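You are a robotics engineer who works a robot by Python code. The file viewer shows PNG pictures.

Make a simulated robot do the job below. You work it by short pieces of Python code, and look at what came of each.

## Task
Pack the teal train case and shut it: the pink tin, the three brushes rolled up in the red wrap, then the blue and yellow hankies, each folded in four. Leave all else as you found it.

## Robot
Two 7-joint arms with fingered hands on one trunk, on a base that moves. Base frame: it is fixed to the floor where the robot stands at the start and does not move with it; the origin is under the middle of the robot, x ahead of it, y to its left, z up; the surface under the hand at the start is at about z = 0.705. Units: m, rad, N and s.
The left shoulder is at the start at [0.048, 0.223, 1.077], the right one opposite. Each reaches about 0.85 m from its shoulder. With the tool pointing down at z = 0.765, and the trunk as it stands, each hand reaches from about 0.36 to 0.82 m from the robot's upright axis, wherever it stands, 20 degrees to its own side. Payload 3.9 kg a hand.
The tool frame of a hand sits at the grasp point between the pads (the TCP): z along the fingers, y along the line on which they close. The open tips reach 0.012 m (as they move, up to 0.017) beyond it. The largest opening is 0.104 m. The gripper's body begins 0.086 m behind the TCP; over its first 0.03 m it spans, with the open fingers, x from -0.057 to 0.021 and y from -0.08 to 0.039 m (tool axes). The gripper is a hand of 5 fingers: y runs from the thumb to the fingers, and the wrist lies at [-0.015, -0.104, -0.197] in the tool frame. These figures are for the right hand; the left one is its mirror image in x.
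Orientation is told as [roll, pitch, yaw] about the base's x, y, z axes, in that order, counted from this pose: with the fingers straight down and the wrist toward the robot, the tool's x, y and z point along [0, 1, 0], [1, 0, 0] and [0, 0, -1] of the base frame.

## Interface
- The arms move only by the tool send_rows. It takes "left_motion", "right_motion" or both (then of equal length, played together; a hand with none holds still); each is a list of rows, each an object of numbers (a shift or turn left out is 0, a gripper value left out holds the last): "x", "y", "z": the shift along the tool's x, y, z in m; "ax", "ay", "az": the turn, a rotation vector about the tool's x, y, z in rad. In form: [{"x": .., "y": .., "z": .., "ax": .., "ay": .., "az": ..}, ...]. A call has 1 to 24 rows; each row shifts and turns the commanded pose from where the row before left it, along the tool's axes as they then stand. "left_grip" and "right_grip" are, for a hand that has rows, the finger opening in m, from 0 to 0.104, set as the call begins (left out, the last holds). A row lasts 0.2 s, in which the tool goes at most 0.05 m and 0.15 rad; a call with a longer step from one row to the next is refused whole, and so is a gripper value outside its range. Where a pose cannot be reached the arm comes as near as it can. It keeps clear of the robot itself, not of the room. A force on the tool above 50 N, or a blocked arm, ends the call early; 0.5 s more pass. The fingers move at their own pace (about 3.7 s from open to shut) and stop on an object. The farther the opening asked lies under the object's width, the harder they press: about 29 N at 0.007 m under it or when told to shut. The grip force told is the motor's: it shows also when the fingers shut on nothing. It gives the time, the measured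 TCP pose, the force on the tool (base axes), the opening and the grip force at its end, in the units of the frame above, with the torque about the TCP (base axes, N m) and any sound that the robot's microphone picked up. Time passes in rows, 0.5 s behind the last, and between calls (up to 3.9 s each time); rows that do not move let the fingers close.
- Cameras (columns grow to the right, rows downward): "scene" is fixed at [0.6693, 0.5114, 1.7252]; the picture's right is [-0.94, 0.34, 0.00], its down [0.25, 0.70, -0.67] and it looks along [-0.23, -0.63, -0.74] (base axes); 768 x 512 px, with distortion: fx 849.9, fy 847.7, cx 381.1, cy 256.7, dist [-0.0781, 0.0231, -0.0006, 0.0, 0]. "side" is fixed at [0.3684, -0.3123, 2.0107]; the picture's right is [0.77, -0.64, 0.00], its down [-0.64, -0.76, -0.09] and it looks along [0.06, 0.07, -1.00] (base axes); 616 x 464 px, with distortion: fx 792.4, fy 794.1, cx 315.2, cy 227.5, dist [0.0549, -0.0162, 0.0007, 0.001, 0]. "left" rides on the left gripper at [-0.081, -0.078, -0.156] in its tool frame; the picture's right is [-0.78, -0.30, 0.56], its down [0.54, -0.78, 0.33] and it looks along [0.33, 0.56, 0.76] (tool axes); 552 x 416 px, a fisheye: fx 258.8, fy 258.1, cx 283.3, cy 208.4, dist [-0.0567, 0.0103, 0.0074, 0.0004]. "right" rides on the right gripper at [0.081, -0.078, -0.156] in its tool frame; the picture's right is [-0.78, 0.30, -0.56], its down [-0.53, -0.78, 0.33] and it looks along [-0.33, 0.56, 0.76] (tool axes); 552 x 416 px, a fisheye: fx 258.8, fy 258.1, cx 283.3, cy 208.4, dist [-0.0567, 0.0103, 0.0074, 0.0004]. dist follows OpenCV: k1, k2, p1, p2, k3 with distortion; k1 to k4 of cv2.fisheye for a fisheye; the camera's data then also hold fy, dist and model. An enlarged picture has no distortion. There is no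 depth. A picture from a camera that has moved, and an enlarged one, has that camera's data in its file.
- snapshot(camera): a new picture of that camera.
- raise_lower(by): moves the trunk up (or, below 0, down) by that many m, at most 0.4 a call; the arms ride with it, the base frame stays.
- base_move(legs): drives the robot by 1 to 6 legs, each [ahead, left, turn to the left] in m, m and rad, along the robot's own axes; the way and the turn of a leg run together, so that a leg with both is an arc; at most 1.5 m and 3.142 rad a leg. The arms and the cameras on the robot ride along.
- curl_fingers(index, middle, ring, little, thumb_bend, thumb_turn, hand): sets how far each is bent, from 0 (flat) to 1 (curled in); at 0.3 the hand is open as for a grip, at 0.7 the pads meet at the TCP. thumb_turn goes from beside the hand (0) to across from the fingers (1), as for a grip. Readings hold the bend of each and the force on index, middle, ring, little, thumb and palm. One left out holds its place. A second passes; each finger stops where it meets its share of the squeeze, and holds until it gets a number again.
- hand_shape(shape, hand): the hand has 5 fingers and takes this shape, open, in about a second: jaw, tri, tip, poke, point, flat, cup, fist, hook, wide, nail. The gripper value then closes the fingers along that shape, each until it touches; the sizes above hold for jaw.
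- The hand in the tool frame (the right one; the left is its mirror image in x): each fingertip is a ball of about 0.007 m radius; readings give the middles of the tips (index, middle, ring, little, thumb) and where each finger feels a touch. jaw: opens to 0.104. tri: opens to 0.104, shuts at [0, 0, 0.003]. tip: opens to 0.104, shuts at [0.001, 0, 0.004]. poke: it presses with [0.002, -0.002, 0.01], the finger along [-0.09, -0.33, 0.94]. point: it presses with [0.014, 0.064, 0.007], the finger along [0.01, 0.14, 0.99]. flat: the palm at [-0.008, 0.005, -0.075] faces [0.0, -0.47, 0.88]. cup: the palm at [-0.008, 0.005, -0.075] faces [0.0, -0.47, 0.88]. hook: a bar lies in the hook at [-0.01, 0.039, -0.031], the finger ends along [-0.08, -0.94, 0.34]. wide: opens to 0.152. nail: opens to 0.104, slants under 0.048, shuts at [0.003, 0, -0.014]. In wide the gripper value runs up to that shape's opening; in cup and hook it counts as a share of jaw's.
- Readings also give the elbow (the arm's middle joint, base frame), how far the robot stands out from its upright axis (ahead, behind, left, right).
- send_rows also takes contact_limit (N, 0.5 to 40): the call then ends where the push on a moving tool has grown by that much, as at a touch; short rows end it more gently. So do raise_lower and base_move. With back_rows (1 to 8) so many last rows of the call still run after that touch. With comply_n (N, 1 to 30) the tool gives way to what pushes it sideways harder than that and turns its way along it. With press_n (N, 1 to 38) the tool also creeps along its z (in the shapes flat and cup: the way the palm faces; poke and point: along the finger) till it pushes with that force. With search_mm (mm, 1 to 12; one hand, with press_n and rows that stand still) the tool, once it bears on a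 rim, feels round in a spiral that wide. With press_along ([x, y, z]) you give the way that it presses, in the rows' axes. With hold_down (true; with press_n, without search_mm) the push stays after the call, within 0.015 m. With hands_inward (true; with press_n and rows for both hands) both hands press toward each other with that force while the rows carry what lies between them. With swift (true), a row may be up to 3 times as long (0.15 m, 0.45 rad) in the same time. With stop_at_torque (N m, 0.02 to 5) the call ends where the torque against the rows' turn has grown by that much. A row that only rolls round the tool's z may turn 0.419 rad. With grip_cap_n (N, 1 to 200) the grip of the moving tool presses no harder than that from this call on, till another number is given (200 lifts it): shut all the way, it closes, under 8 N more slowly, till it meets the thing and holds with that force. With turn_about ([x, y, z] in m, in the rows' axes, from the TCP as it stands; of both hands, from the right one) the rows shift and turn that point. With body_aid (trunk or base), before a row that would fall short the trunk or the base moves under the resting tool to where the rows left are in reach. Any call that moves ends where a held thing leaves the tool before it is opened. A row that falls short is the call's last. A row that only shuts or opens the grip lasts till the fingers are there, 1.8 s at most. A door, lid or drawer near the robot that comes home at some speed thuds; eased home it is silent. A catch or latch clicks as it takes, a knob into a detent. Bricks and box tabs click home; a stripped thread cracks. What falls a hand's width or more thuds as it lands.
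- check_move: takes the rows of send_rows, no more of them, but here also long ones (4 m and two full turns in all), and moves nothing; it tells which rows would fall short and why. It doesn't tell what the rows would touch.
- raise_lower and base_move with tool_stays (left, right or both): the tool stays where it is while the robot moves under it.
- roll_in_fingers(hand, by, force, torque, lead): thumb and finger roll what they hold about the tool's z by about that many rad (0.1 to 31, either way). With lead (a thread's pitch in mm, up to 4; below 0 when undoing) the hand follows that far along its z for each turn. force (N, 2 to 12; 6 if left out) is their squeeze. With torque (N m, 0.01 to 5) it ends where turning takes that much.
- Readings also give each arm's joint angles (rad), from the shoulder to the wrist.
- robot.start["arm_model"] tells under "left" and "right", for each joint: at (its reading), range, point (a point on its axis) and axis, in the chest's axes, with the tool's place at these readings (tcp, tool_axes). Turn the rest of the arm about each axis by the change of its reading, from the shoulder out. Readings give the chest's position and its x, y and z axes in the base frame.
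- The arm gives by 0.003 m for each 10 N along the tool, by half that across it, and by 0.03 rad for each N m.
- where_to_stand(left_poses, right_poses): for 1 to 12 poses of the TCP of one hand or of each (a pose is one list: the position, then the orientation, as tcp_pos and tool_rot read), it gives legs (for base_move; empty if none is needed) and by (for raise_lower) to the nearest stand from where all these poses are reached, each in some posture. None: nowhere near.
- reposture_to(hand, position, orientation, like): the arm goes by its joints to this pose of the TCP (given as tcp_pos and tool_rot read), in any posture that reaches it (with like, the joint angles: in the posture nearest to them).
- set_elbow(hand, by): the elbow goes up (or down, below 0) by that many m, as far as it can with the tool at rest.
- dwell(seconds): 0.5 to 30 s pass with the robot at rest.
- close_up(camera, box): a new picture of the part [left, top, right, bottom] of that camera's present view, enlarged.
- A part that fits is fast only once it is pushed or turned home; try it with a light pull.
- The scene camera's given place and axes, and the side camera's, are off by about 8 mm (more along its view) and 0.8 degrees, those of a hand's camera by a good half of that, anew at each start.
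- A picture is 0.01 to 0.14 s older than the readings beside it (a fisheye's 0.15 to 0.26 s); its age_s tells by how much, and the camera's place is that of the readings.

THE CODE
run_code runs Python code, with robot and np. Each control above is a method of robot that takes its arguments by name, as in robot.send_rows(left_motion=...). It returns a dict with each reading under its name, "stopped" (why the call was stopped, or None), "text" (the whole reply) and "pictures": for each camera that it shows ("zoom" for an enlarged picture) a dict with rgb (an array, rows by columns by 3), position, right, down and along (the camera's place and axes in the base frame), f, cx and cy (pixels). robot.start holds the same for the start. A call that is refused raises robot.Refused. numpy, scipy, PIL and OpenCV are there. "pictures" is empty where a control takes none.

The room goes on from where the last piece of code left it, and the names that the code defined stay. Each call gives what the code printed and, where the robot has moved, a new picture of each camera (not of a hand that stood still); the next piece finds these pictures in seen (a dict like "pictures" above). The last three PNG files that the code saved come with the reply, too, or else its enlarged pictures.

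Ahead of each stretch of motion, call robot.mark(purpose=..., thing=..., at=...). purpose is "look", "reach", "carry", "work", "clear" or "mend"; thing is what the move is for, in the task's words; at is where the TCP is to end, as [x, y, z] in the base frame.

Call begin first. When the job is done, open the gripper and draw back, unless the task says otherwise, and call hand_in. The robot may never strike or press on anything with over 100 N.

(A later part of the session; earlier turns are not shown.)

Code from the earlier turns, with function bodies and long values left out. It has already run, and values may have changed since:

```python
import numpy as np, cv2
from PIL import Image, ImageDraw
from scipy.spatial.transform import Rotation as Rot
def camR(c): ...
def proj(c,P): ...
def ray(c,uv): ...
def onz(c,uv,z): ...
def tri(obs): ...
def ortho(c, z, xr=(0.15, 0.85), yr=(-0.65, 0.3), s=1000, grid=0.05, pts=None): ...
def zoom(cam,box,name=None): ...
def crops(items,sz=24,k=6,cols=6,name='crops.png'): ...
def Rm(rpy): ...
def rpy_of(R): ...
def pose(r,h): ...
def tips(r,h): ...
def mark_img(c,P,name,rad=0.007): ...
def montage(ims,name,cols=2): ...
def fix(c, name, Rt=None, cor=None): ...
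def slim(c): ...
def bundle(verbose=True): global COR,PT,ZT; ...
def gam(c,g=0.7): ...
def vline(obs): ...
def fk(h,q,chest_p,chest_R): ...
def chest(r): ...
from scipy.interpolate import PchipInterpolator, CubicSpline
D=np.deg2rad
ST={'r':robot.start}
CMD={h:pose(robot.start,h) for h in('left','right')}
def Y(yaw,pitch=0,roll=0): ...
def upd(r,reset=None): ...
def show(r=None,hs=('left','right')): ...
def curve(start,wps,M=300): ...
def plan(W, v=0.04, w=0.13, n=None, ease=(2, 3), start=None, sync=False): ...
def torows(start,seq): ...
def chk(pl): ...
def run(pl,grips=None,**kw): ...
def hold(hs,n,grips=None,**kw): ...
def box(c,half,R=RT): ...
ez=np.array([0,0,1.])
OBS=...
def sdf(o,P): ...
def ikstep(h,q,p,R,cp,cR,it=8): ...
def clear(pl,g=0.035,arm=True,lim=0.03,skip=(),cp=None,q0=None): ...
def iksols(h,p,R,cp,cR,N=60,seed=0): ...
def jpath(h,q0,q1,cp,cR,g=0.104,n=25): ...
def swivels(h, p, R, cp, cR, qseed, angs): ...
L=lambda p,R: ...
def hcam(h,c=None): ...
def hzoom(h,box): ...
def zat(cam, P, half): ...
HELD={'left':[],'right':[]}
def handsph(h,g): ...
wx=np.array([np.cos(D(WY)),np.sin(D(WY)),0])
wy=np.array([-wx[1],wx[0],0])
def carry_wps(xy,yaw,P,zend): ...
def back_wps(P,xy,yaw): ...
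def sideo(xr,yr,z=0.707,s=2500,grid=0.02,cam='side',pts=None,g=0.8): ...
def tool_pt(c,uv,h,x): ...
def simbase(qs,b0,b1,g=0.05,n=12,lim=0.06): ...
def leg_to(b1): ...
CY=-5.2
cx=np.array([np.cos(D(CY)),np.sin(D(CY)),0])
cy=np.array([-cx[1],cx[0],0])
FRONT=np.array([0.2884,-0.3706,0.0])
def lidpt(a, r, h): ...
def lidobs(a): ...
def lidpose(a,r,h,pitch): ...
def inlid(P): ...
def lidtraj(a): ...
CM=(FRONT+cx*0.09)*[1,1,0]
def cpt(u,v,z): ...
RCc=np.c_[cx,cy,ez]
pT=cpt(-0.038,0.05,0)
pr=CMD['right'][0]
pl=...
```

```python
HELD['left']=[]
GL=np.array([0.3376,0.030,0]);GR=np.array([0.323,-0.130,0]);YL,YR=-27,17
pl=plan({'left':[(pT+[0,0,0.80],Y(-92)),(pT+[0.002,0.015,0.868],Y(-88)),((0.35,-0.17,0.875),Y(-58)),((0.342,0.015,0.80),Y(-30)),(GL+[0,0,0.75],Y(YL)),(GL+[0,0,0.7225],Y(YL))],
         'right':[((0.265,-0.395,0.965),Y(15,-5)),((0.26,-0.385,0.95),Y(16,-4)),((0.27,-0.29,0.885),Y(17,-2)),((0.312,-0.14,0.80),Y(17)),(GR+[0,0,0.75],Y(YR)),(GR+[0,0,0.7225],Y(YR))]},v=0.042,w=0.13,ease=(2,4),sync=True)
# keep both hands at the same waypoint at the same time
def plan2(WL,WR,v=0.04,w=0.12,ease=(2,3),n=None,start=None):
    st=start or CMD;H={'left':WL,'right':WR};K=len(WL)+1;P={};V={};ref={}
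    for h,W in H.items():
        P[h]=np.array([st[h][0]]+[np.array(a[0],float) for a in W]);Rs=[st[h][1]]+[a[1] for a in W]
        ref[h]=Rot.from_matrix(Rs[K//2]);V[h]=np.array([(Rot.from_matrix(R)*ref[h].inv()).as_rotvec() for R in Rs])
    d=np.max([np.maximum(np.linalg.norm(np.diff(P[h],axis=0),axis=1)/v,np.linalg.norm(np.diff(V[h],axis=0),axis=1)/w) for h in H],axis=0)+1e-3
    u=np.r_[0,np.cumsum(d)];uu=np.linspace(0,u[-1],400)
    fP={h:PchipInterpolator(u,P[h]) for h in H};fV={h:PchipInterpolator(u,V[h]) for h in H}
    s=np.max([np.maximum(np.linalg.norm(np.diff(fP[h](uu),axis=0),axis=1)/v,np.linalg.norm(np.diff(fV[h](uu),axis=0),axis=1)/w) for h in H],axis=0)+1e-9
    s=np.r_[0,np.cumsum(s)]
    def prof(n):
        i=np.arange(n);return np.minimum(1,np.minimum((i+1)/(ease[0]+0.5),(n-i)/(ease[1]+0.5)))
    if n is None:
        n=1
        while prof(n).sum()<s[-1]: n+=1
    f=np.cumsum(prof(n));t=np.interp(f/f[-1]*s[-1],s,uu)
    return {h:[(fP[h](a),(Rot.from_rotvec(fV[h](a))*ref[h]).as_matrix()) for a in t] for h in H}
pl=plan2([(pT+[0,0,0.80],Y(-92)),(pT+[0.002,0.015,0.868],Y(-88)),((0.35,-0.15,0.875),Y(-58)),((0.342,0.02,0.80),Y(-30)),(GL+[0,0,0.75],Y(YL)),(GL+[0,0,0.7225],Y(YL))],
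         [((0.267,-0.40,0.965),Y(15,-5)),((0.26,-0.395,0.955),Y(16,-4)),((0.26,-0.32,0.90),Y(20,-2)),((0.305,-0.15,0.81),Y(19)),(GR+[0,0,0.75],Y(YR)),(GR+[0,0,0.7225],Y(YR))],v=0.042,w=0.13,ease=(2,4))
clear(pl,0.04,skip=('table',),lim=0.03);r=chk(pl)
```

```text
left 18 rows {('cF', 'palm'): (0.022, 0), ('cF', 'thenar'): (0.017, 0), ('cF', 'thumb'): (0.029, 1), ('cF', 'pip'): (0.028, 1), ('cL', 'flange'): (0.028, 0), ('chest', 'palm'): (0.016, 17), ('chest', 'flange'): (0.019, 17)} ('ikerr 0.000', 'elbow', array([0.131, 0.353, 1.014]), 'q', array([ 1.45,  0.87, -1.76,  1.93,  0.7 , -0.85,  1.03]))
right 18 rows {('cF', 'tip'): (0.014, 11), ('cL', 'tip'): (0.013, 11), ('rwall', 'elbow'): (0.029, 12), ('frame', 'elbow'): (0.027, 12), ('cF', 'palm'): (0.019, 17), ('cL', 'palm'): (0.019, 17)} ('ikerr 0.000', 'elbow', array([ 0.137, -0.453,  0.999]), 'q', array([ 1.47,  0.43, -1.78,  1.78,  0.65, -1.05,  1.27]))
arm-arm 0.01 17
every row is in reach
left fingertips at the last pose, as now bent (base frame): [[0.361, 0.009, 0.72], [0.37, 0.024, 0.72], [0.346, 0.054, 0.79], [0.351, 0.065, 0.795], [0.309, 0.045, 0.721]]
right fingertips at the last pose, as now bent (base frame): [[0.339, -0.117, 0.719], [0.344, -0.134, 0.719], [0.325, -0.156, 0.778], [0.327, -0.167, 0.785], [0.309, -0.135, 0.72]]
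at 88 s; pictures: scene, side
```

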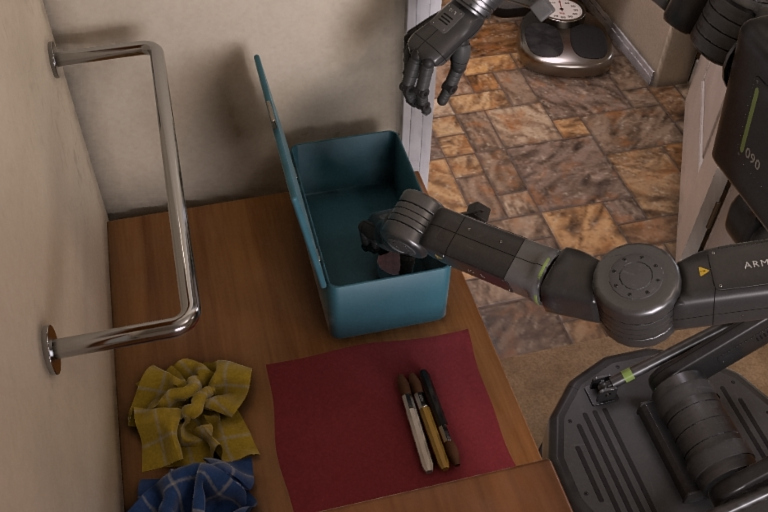

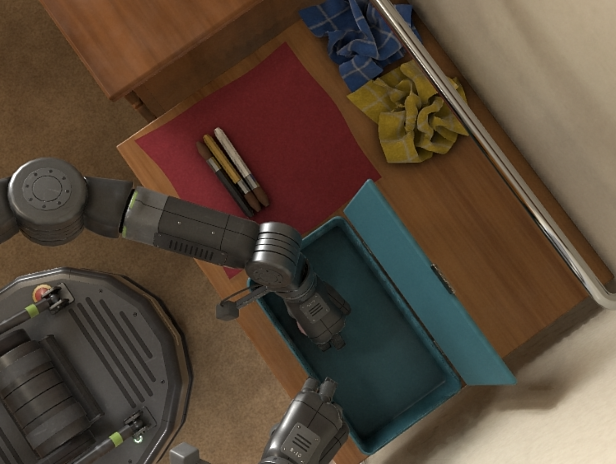

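```python
hold(['left'],3,{'left':0.068})
robot.mark(purpose='clear',thing='pink tin',at=[float(v) for v in pT+[0,0,0.80]])
run({'left':[(pT+[0,0,z],Y(-92)) for z in (0.735,0.76)]})
pl=plan2([(pT+[0,0,0.81],Y(-92)),(pT+[0.002,0.015,0.87],Y(-88)),((0.35,-0.15,0.875),Y(-58)),((0.342,0.02,0.80),Y(-30)),(GL+[0,0,0.75],Y(YL)),(GL+[0,0,0.7225],Y(YL))],
         [((0.267,-0.40,0.965),Y(15,-5)),((0.26,-0.39,0.955),Y(16,-4)),((0.255,-0.31,0.905),Y(19,-2)),((0.295,-0.15,0.825),Y(19)),(GR+[0,0,0.75],Y(YR)),(GR+[0,0,0.7225],Y(YR))],v=0.04,w=0.13,ease=(2,5))
clear(pl,0.04,skip=('table',),lim=0.03)
robot.mark(purpose='reach',thing='near edge of the red wrap',at=[0.33,-0.05,0.72])
r=run(pl,{'left':0.032,'right':0.032});show()
sideo((0.26,0.46),(-0.06,0.12),z=0.707,s=3000,cam='left',pts=tips(r,'left')).save('b1.png')
sideo((0.25,0.45),(-0.22,-0.04),z=0.707,s=3000,cam='right',pts=tips(r,'right')).save('b2.png')
```

```text
left 18 rows {('cF', 'palm'): (0.029, 0), ('cF', 'thenar'): (0.03, 0), ('cF', 'thumb'): (0.029, 0), ('cF', 'pip'): (0.028, 0), ('chest', 'palm'): (0.016, 17), ('chest', 'flange'): (0.019, 17)} ('ikerr 0.000', 'elbow', array([0.13 , 0.353, 1.011]), 'q', array([ 1.43,  0.87, -1.73,  1.93,  0.7 , -0.86,  1.01]))
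right 18 rows {('cF', 'tip'): (0.026, 10), ('cL', 'tip'): (0.026, 10), ('rwall', 'elbow'): (0.029, 11), ('frame', 'elbow'): (0.027, 11), ('cF', 'palm'): (0.019, 17), ('cL', 'palm'): (0.019, 17)} ('ikerr 0.000', 'elbow', array([ 0.137, -0.453,  1.001]), 'q', array([ 1.48,  0.42, -1.79,  1.78,  0.65, -1.05,  1.28]))
arm-arm 0.01 17
t 95.7 stopped None base [-0.175, -0.0796, -0.09] chest [-0.1657, -0.0818, 1.0804]
left [0.3383 0.03   0.7242] [  0.1   0.2 -27.3] err [0.7 0.  1.7] F [0.0, 0.0, 0.1] w 0.0318 g 0.0 ff [0.1, 0.1, 0.0, 0.0, 0.0, 0.0] elbow [0.128, 0.354, 1.009] q [1.415, 0.874, -1.709, 1.929, 0.712, -0.874, 0.988]
right [ 0.3251 -0.1303  0.7227] [-0.2 -0.3 16.9] err [ 2.1 -0.3  0.2] F [-0.2, 0.2, 0.3] w 0.0331 g 0.0 ff [0.0, 0.0, 0.0, 0.0, 0.1, 0.0] elbow [0.134, -0.454, 0.997] q [1.461, 0.431, -1.766, 1.784, 0.641, -1.056, 1.267]
at 96 s; pictures: scene, right, left, side, b1.png, b2.png
```

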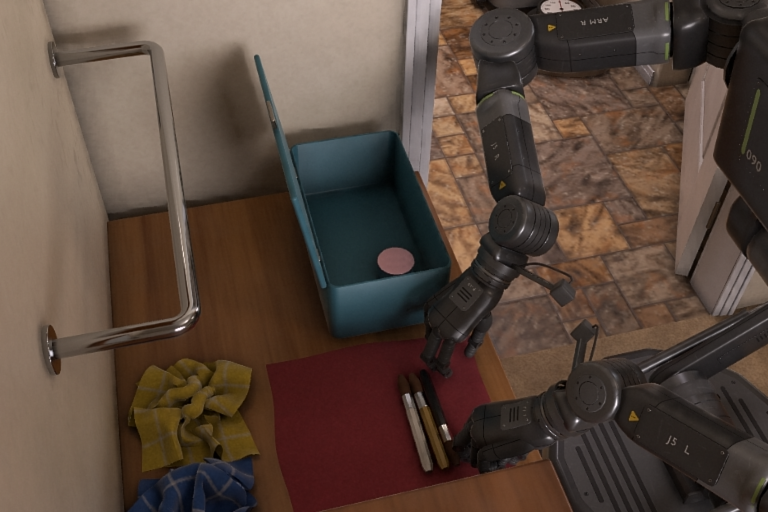

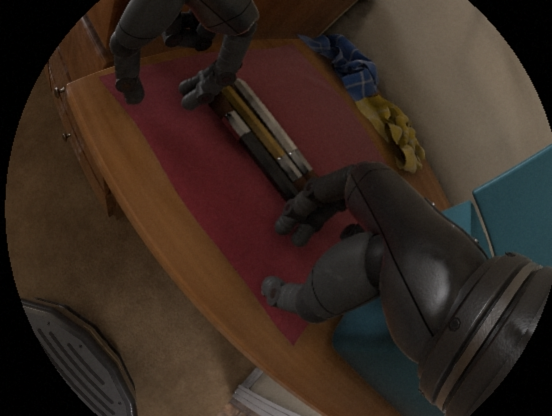

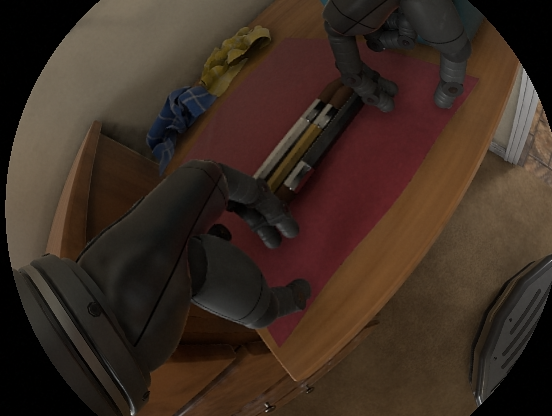

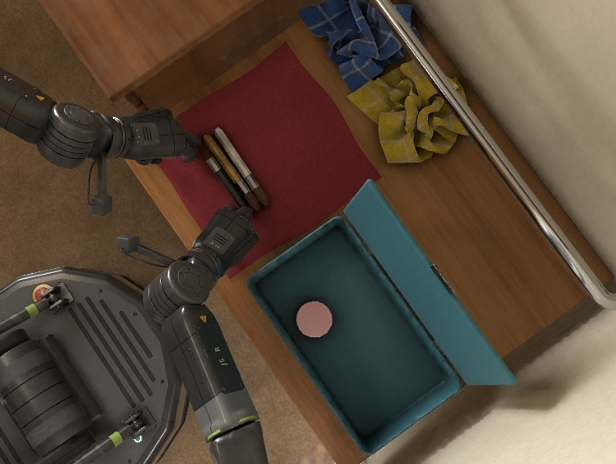

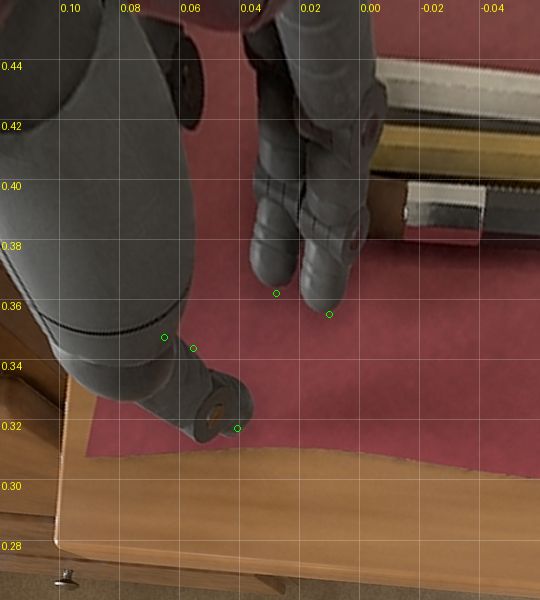

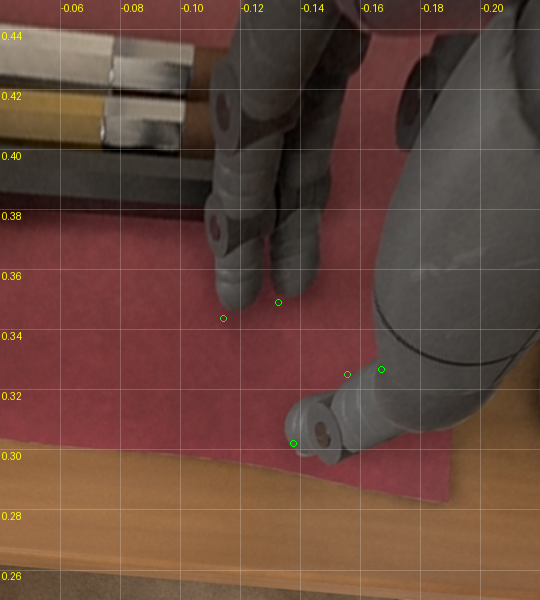

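```python
robot.mark(purpose='work',thing='red wrap',at=[0.44,-0.06,0.735])
r=run({'left':[(GL+[0,0,0.7205],Y(YL))]*4,'right':[(GR+[0,0,0.7205],Y(YR))]*4},press_n=3.5);show();print(r.get('left_touch'),r.get('right_touch'))
r=hold(['left','right'],7,{'left':0.0,'right':0.0},press_n=3.5,grip_cap_n=20);show();print(r.get('left_touch'),r.get('right_touch'));print(r['left_fingertips'],r['right_fingertips'])
montage([gam(zat('left',CMD['left'][0],75)),gam(zat('right',CMD['right'][0],75))],'m1.png')
```

```text
t 96.8 stopped None base [-0.175, -0.0796, -0.09] chest [-0.1664, -0.0819, 1.0806]
left [0.3381 0.0299 0.7171] [  0.1   0.1 -27.3] err [0. 0. 0.] F [-0.1, -0.1, 1.6] w 0.0318 g 0.1 ff [0.1, 0.1, 0.1, 0.1, 0.0, 0.1] elbow [0.128, 0.353, 1.004] q [1.398, 0.869, -1.709, 1.916, 0.693, -0.862, 0.995]
right [ 0.3256 -0.1302  0.7171] [-0.2 -0.3 16.9] err [0. 0. 0.] F [-0.8, -0.2, 3.4] w 0.0336 g 0.1 ff [0.0, 0.0, 0.0, 0.1, 0.0, 0.1] elbow [0.134, -0.453, 0.994] q [1.449, 0.426, -1.768, 1.77, 0.63, -1.047, 1.265]
None None
t 101.3 stopped None base [-0.1751, -0.0796, -0.09] chest [-0.1665, -0.0818, 1.0805]
left [0.3381 0.0298 0.7163] [  0.1   0.1 -27.3] err [0. 0. 0.] F [0.1, 0.0, 4.0] w 0.0 g 20.1 ff [0.0, 0.0, 0.1, 0.1, 0.1, 0.0] elbow [0.128, 0.352, 1.004] q [1.395, 0.867, -1.707, 1.915, 0.693, -0.864, 0.993]
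right [ 0.3251 -0.1299  0.7171] [-0.1 -0.4 16.9] err [0. 0. 0.] F [0.5, 0.8, 2.6] w 0.0 g 19.8 ff [0.1, 0.0, 0.0, 0.0, 0.0, 0.0] elbow [0.134, -0.453, 0.993] q [1.445, 0.428, -1.765, 1.772, 0.627, -1.047, 1.265]
None None
[[-0.0079, 0.0006, 0.0032], [0.01, -0.0043, 0.0022], [0.0258, -0.0053, -0.0656], [0.0369, -0.0057, -0.07], [-0.0006, 0.0019, 0.0012]] [[0.0074, 0.0046, 0.0037], [-0.0091, -0.002, 0.0032], [-0.0253, -0.0047, -0.0653], [-0.0366, -0.005, -0.0701], [-0.0002, -0.0023, 0.003]]
at 101 s; pictures: scene, right, left, side, m1.png
```

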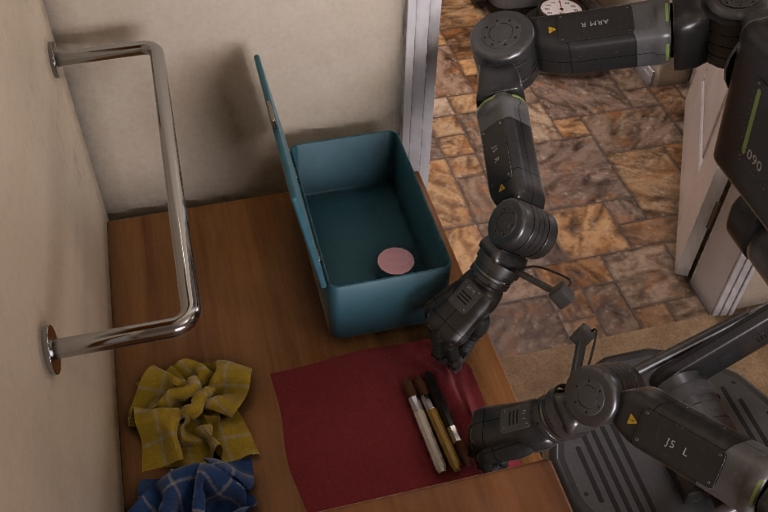

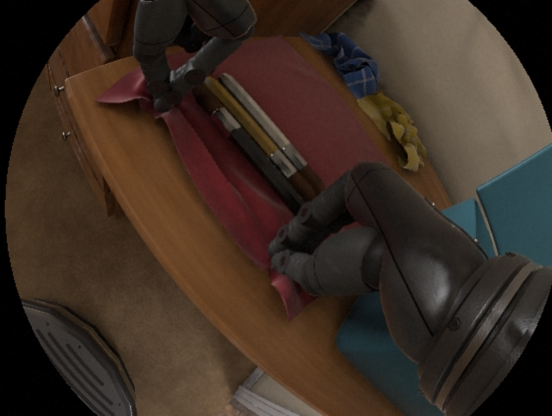

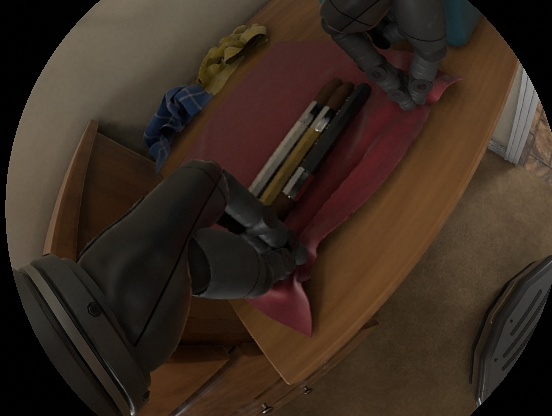

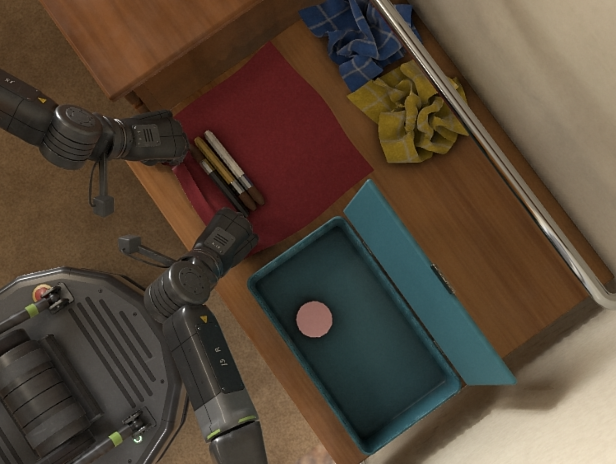

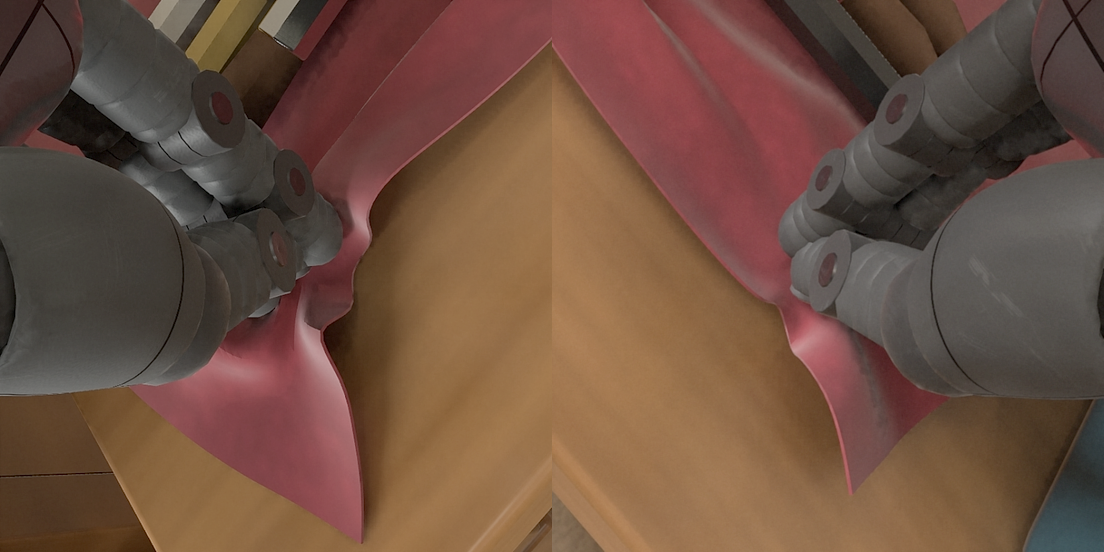

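```python
pL0,pR0=CMD['left'][0].copy(),CMD['right'][0].copy()
def both(dx,z,pitch=0):
    Q=Rot.from_rotvec(wy*D(pitch)).as_matrix()
    return ((pL0*[1,1,0]+wx*dx+ez*z),Q@Y(YL)),((pR0*[1,1,0]+wx*dx+ez*z),Q@Y(YR))
W=[both(0.002,0.728),both(0.012,0.745,4),both(0.03,0.755,8)]
pl=plan2([w[0] for w in W],[w[1] for w in W],v=0.015,w=0.1,ease=(1,2))
clear(pl,0.0,skip=('table',),lim=0.02)
r=run(pl);show()
montage([gam(zat('left',CMD['left'][0],130)),gam(zat('right',CMD['right'][0],130))],'m1.png')
sideo((0.26,0.62),(-0.24,0.12),z=0.713).save('b1.png')
```

```text
left 5 rows {('chest', 'flange'): (0.017, 1), ('chest', 'palm'): (0.016, 0)} ('ikerr 0.000', 'elbow', array([0.152, 0.335, 1.031]), 'q', array([ 1.54,  0.79, -1.7 ,  1.75,  1.09, -0.92,  0.76]))
right 5 rows {('cF', 'palm'): (0.019, 0), ('cL', 'palm'): (0.019, 0)} ('ikerr 0.000', 'elbow', array([ 0.146, -0.441,  1.025]), 'q', array([ 1.55,  0.4 , -1.71,  1.6 ,  1.01, -1.02,  1.02]))
arm-arm 0.009 1
t 102.7 stopped None base [-0.175, -0.0796, -0.09] chest [-0.1654, -0.0819, 1.0804]
left [0.3679 0.0266 0.7536] [ -2.9   7.6 -27.1] err [-0.1 -0.2 -1.4] F [-0.3, 0.2, 0.0] w 0.0 g 3.2 ff [0.0, 0.1, 0.0, 0.1, 0.0, 0.0] elbow [0.15, 0.334, 1.029] q [1.522, 0.798, -1.676, 1.754, 1.087, -0.93, 0.752]
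right [ 0.3548 -0.1337  0.7544] [ 3.1  7.6 17.4] err [-0.2 -0.8 -0.6] F [-0.7, 0.4, 0.1] w 0.0 g 3.1 ff [0.0, 0.1, 0.1, 0.0, 0.1, 0.1] elbow [0.145, -0.444, 1.022] q [1.538, 0.396, -1.693, 1.607, 1.002, -1.033, 1.005]
at 103 s; pictures: scene, right, left, side, m1.png, b1.png
```

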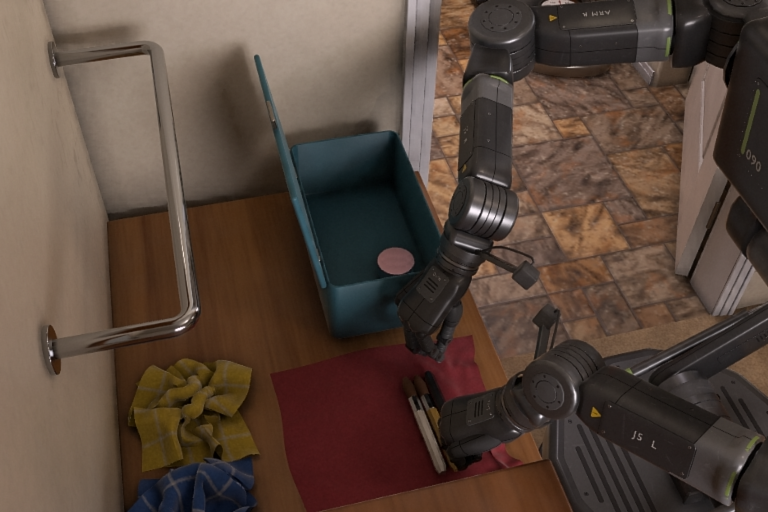

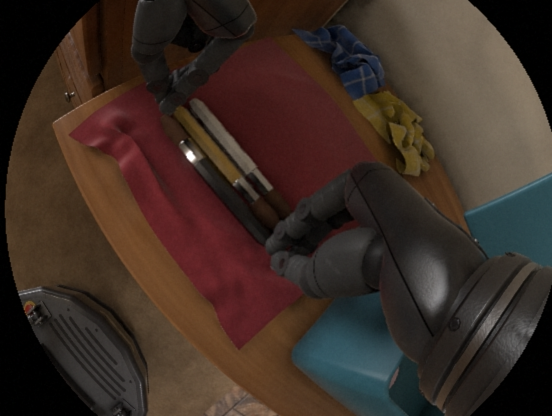

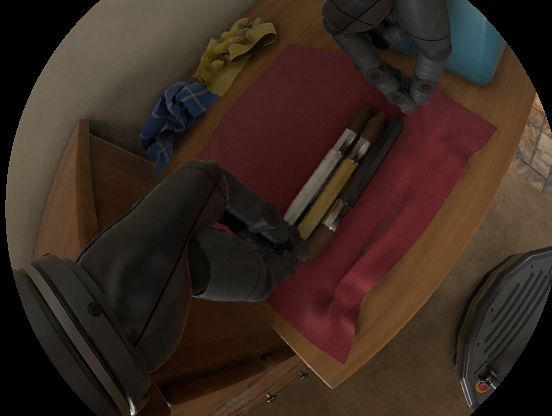

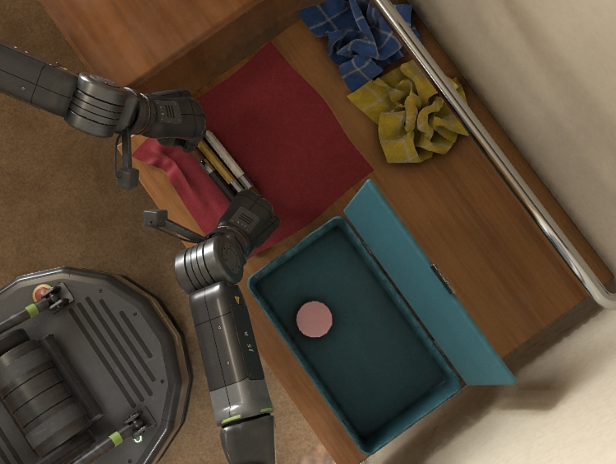

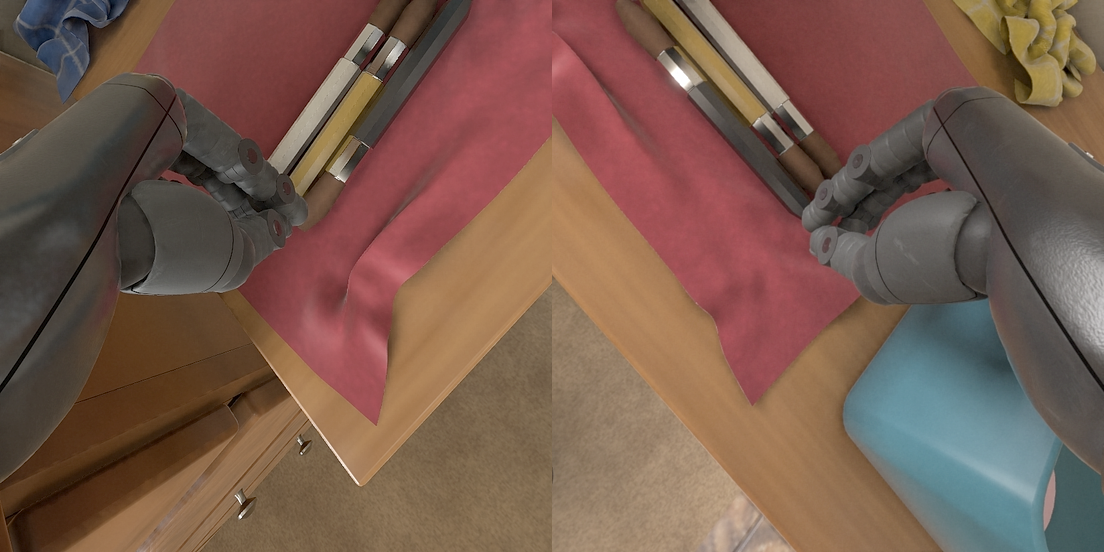

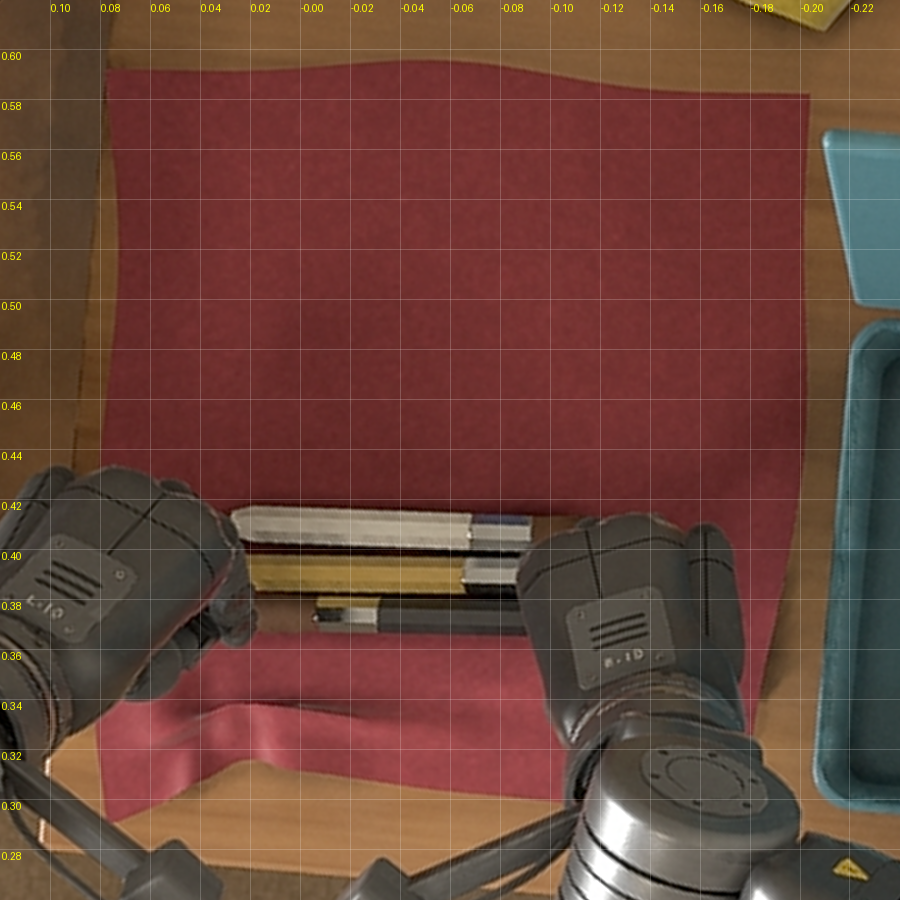

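```python
r=ST['r'];print(r['left_fingertips'],r['right_fingertips'],r['left_bend'],r['right_bend'],sep='\n')
EL=zat('left',(0.315,0.02,0.71),60);ER=zat('right',(0.31,-0.03,0.71),100)
montage([gam(EL),gam(ER)],'m1.png')
gam(zat('scene',(0.32,-0.1,0.71),60)).save('z1.png')
```

```text
[[-0.0101, 0.0027, 0.0035], [0.0098, -0.0021, 0.0015], [0.0251, -0.0055, -0.0624], [0.0371, -0.0062, -0.0678], [-0.0011, 0.0006, 0.0011]]
[[0.0095, 0.0055, 0.004], [-0.0087, 0.0019, 0.0034], [-0.0255, -0.0055, -0.063], [-0.0364, -0.0054, -0.0684], [0.0008, -0.0029, 0.002]]
[0.69, 0.73, 1.0, 1.0, 0.7, 1.0]
[0.7, 0.71, 1.0, 1.0, 0.7, 1.0]
at 103 s; pictures: m1.png, z1.png
```

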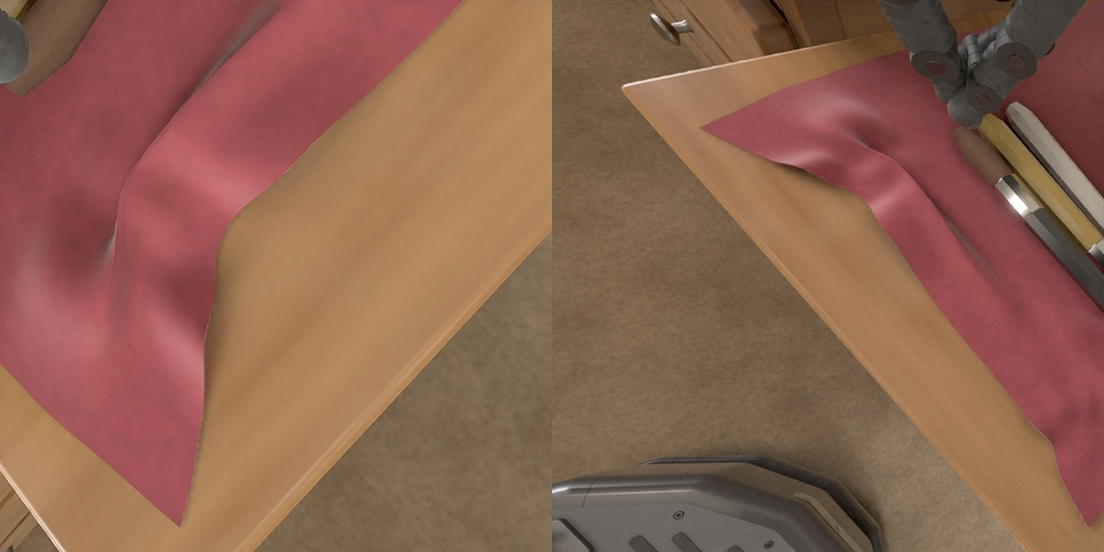

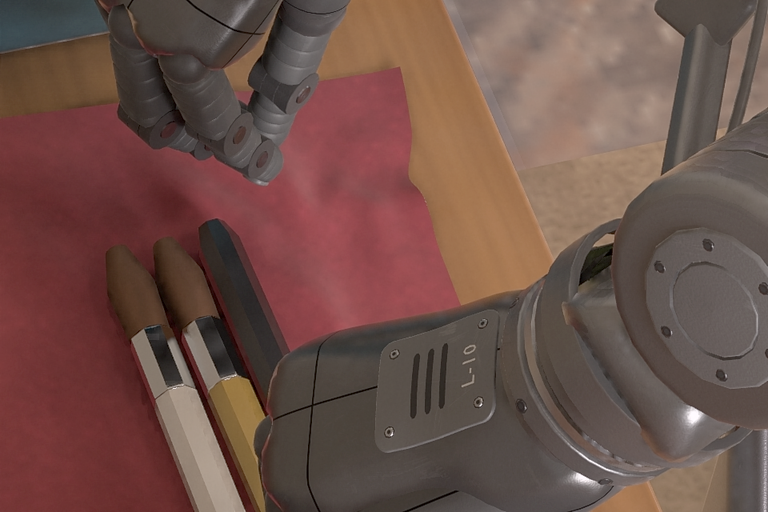

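```python
robot.mark(purpose='mend',thing='red wrap',at=[0.28,-0.05,0.717])
DL=np.array([0.344,0.032,0]);DR=np.array([0.334,-0.130,0]);RL_,RR_=Y(-22,-18),Y(14,-18)
pl=plan2([(DL+[0.002,0,0.742],Y(-23,-12)),(DL+[0,0,0.7205],RL_)],[(DR+[0.002,0,0.742],Y(15,-12)),(DR+[0,0,0.7205],RR_)],v=0.02,w=0.12,ease=(1,2))
clear(pl,0.0,skip=('table',),lim=0.02);r=chk(pl)
r=run(pl)
dn=[float(v) for v in RL_.T@(-ez)]
r=hold(['left','right'],3,press_n=3.0,press_along=dn);show()
sideo((0.24,0.44),(-0.22,0.12),z=0.707,s=2500).save('b1.png')
```

```text
left 6 rows {('chest', 'flange'): (0.017, 1), ('chest', 'palm'): (0.009, 2)} ('ikerr 0.000', 'elbow', array([0.095, 0.375, 0.967]), 'q', array([ 1.17,  0.95, -1.62,  2.03,  0.07, -0.85,  1.39]))
right 6 rows {('cF', 'palm'): (0.015, 4), ('cL', 'palm'): (0.015, 4)} ('ikerr 0.000', 'elbow', array([ 0.113, -0.467,  0.957]), 'q', array([ 1.31,  0.49, -1.77,  1.88,  0.1 , -1.09,  1.53]))
arm-arm 0.011 0
every row is in reach
left fingertips at the last pose, as now bent (base frame): [[0.344, 0.022, 0.716], [0.347, 0.042, 0.717], [0.331, 0.065, 0.775], [0.332, 0.076, 0.78], [0.345, 0.031, 0.719]]
right fingertips at the last pose, as now bent (base frame): [[0.337, -0.12, 0.717], [0.339, -0.138, 0.717], [0.317, -0.16, 0.776], [0.316, -0.173, 0.781], [0.331, -0.13, 0.716]]
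t 105.9 stopped None base [-0.175, -0.0796, -0.09] chest [-0.1662, -0.0818, 1.0807]
left [0.3437 0.0322 0.715 ] [  0.  -17.9 -22. ] err [0. 0. 0.] F [0.0, -0.1, 0.0] w 0.0 g 20.4 ff [0.0, 0.0, 0.0, 0.0, 0.1, 0.0] elbow [0.091, 0.372, 0.966] q [1.15, 0.944, -1.606, 2.018, 0.058, -0.836, 1.391]
right [ 0.3337 -0.1305  0.7173] [ -0.1 -17.7  14.2] err [0. 0. 0.] F [1.5, -0.4, 0.6] w 0.0 g 20.2 ff [0.1, 0.1, 0.0, 0.1, 0.0, 0.0] elbow [0.112, -0.467, 0.957] q [1.312, 0.482, -1.777, 1.873, 0.106, -1.086, 1.536]
at 106 s; pictures: scene, right, left, side, b1.png
```

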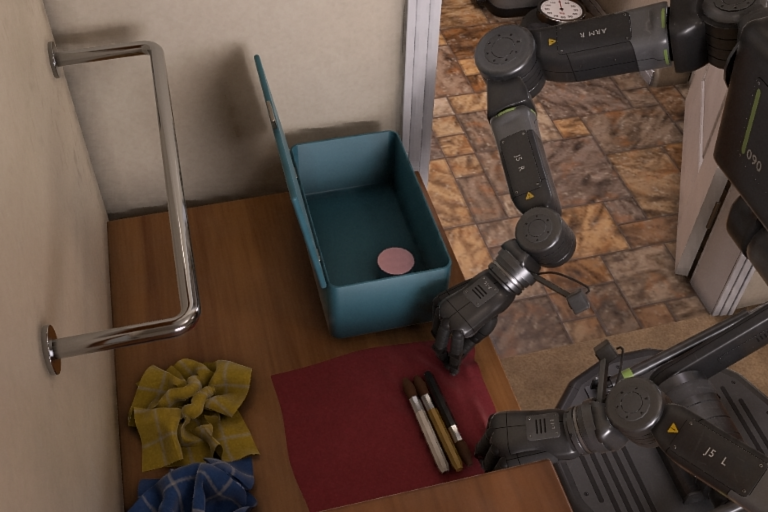

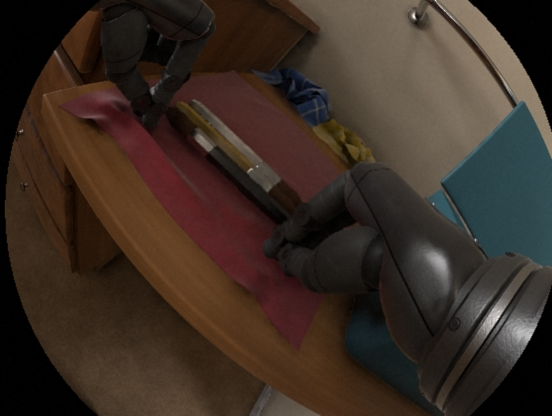

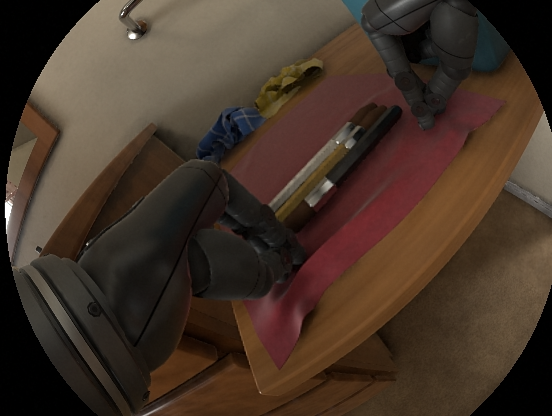

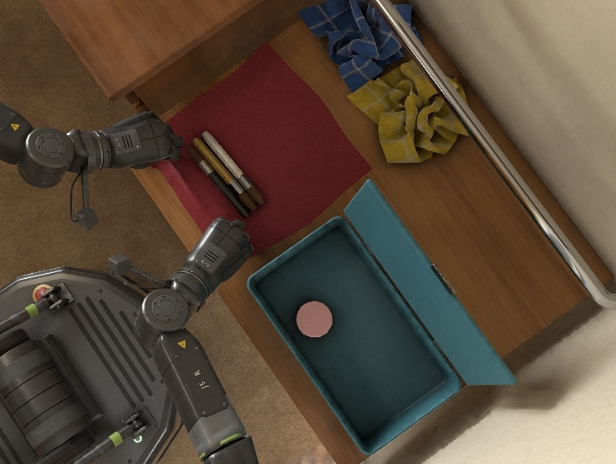

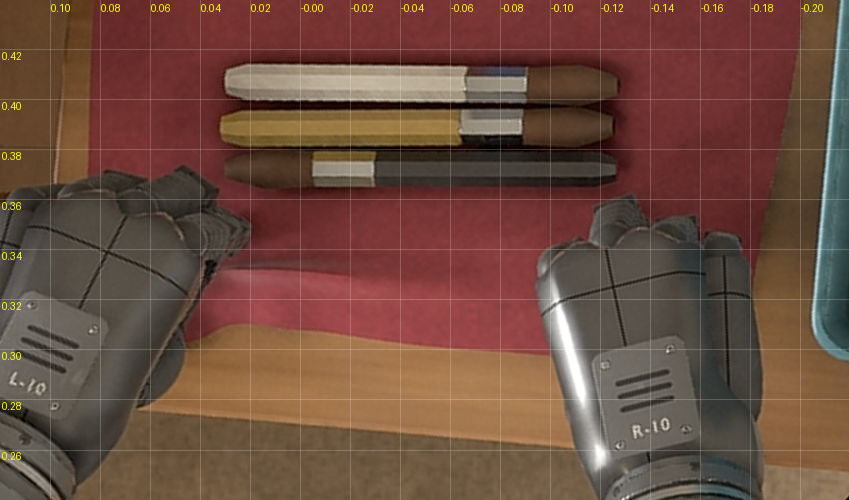

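```python
pl_,pr_=CMD['left'],CMD['right']
fs=[0,0,0.08,0.25,0.45,0.65,0.83,0.95,1.0]
pl={'left':[(pl_[0]+np.array([-0.057,0.002,0])*f,pl_[1]) for f in fs],'right':[(pr_[0]+np.array([-0.060,0.002,0])*f,pr_[1]) for f in fs]}
r=run(pl,press_n=3.0,press_along=dn);show()
sideo((0.2,0.56),(-0.22,0.12),z=0.707,s=2500).save('b1.png')
```

```text
t 110.3 stopped None base [-0.175, -0.0796, -0.09] chest [-0.167, -0.0817, 1.0807]
left [0.2875 0.0339 0.7148] [  0.1 -18.  -22. ] err [0. 0. 0.] F [0.8, -0.1, 2.9] w 0.0 g 19.5 ff [0.0, 0.0, 0.0, 0.0, 0.0, 0.0] elbow [0.067, 0.387, 0.958] q [1.045, 1.007, -1.593, 2.187, -0.065, -0.946, 1.436]
right [ 0.2738 -0.1286  0.7169] [ -0.2 -17.8  14.2] err [0. 0. 0.] F [2.2, -0.2, 3.2] w 0.0 g 20.2 ff [0.0, 0.0, 0.0, 0.1, 0.1, 0.0] elbow [0.096, -0.477, 0.938] q [1.232, 0.52, -1.784, 2.054, 0.009, -1.244, 1.559]
at 110 s; pictures: scene, right, left, side, b1.png
```

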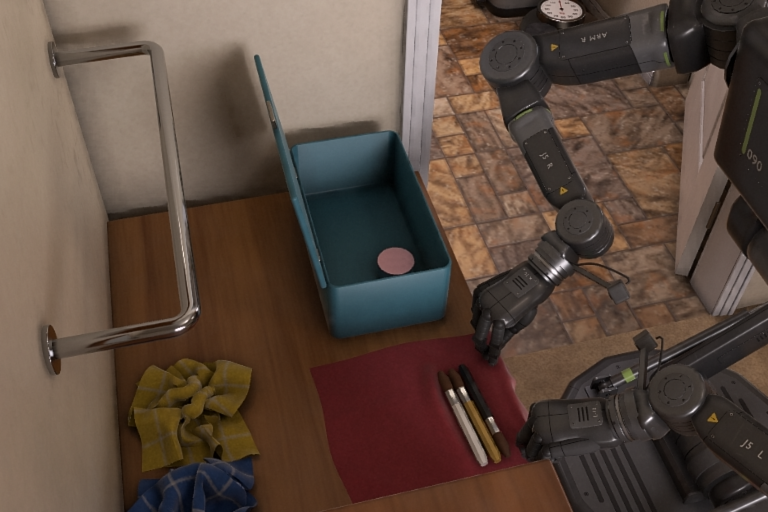

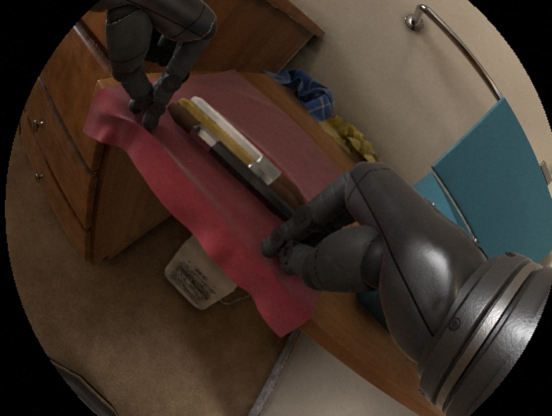

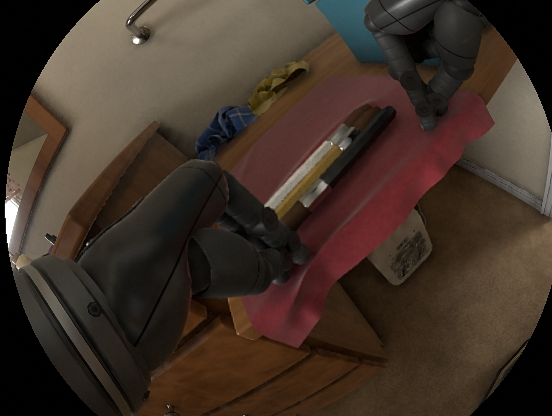

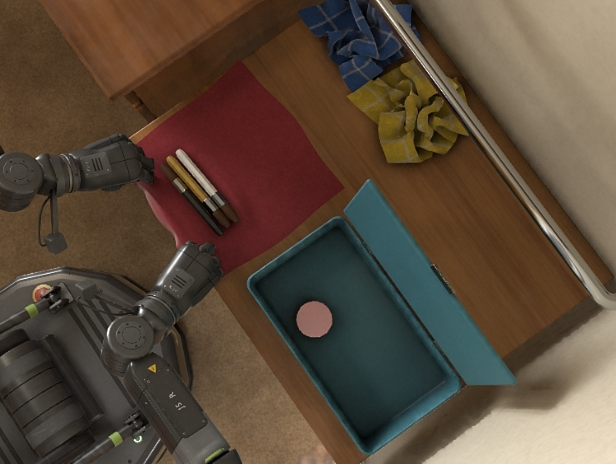

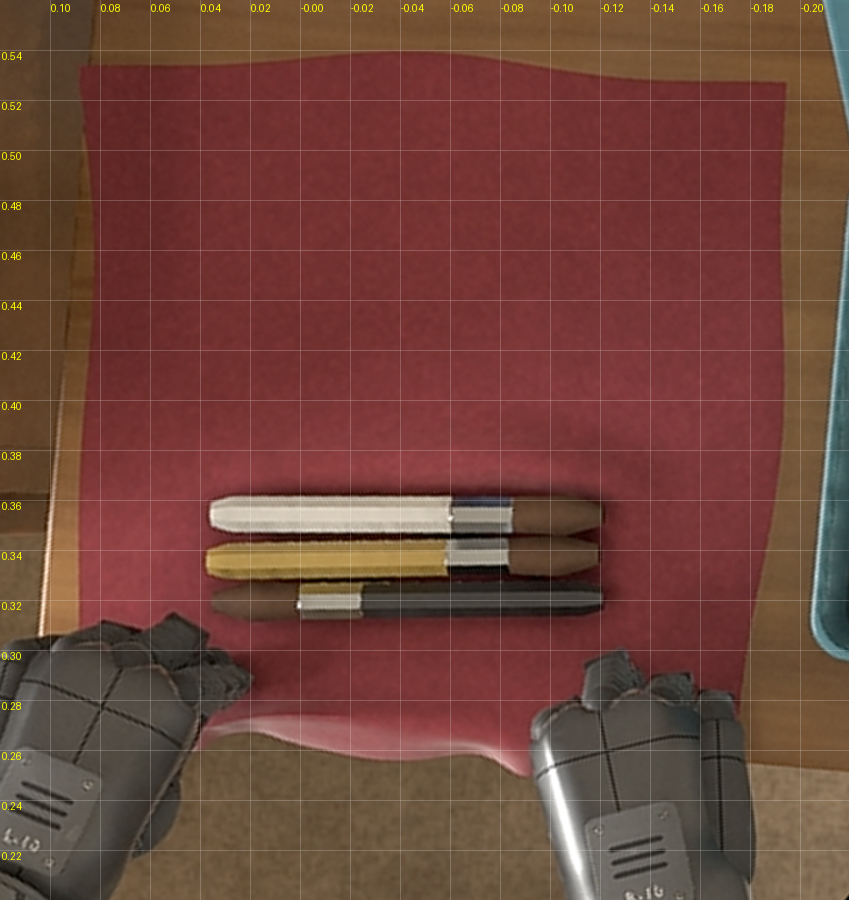

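```python
EL=zat('left',(0.26,-0.05,0.70),150);ER=zat('right',(0.26,-0.04,0.70),150)
gam(EL).resize((1104,1104),Image.BICUBIC).save('z1.png');gam(ER).resize((1104,1104),Image.BICUBIC).save('z2.png')
```

```text
at 113 s; pictures: z1.png, z2.png
```

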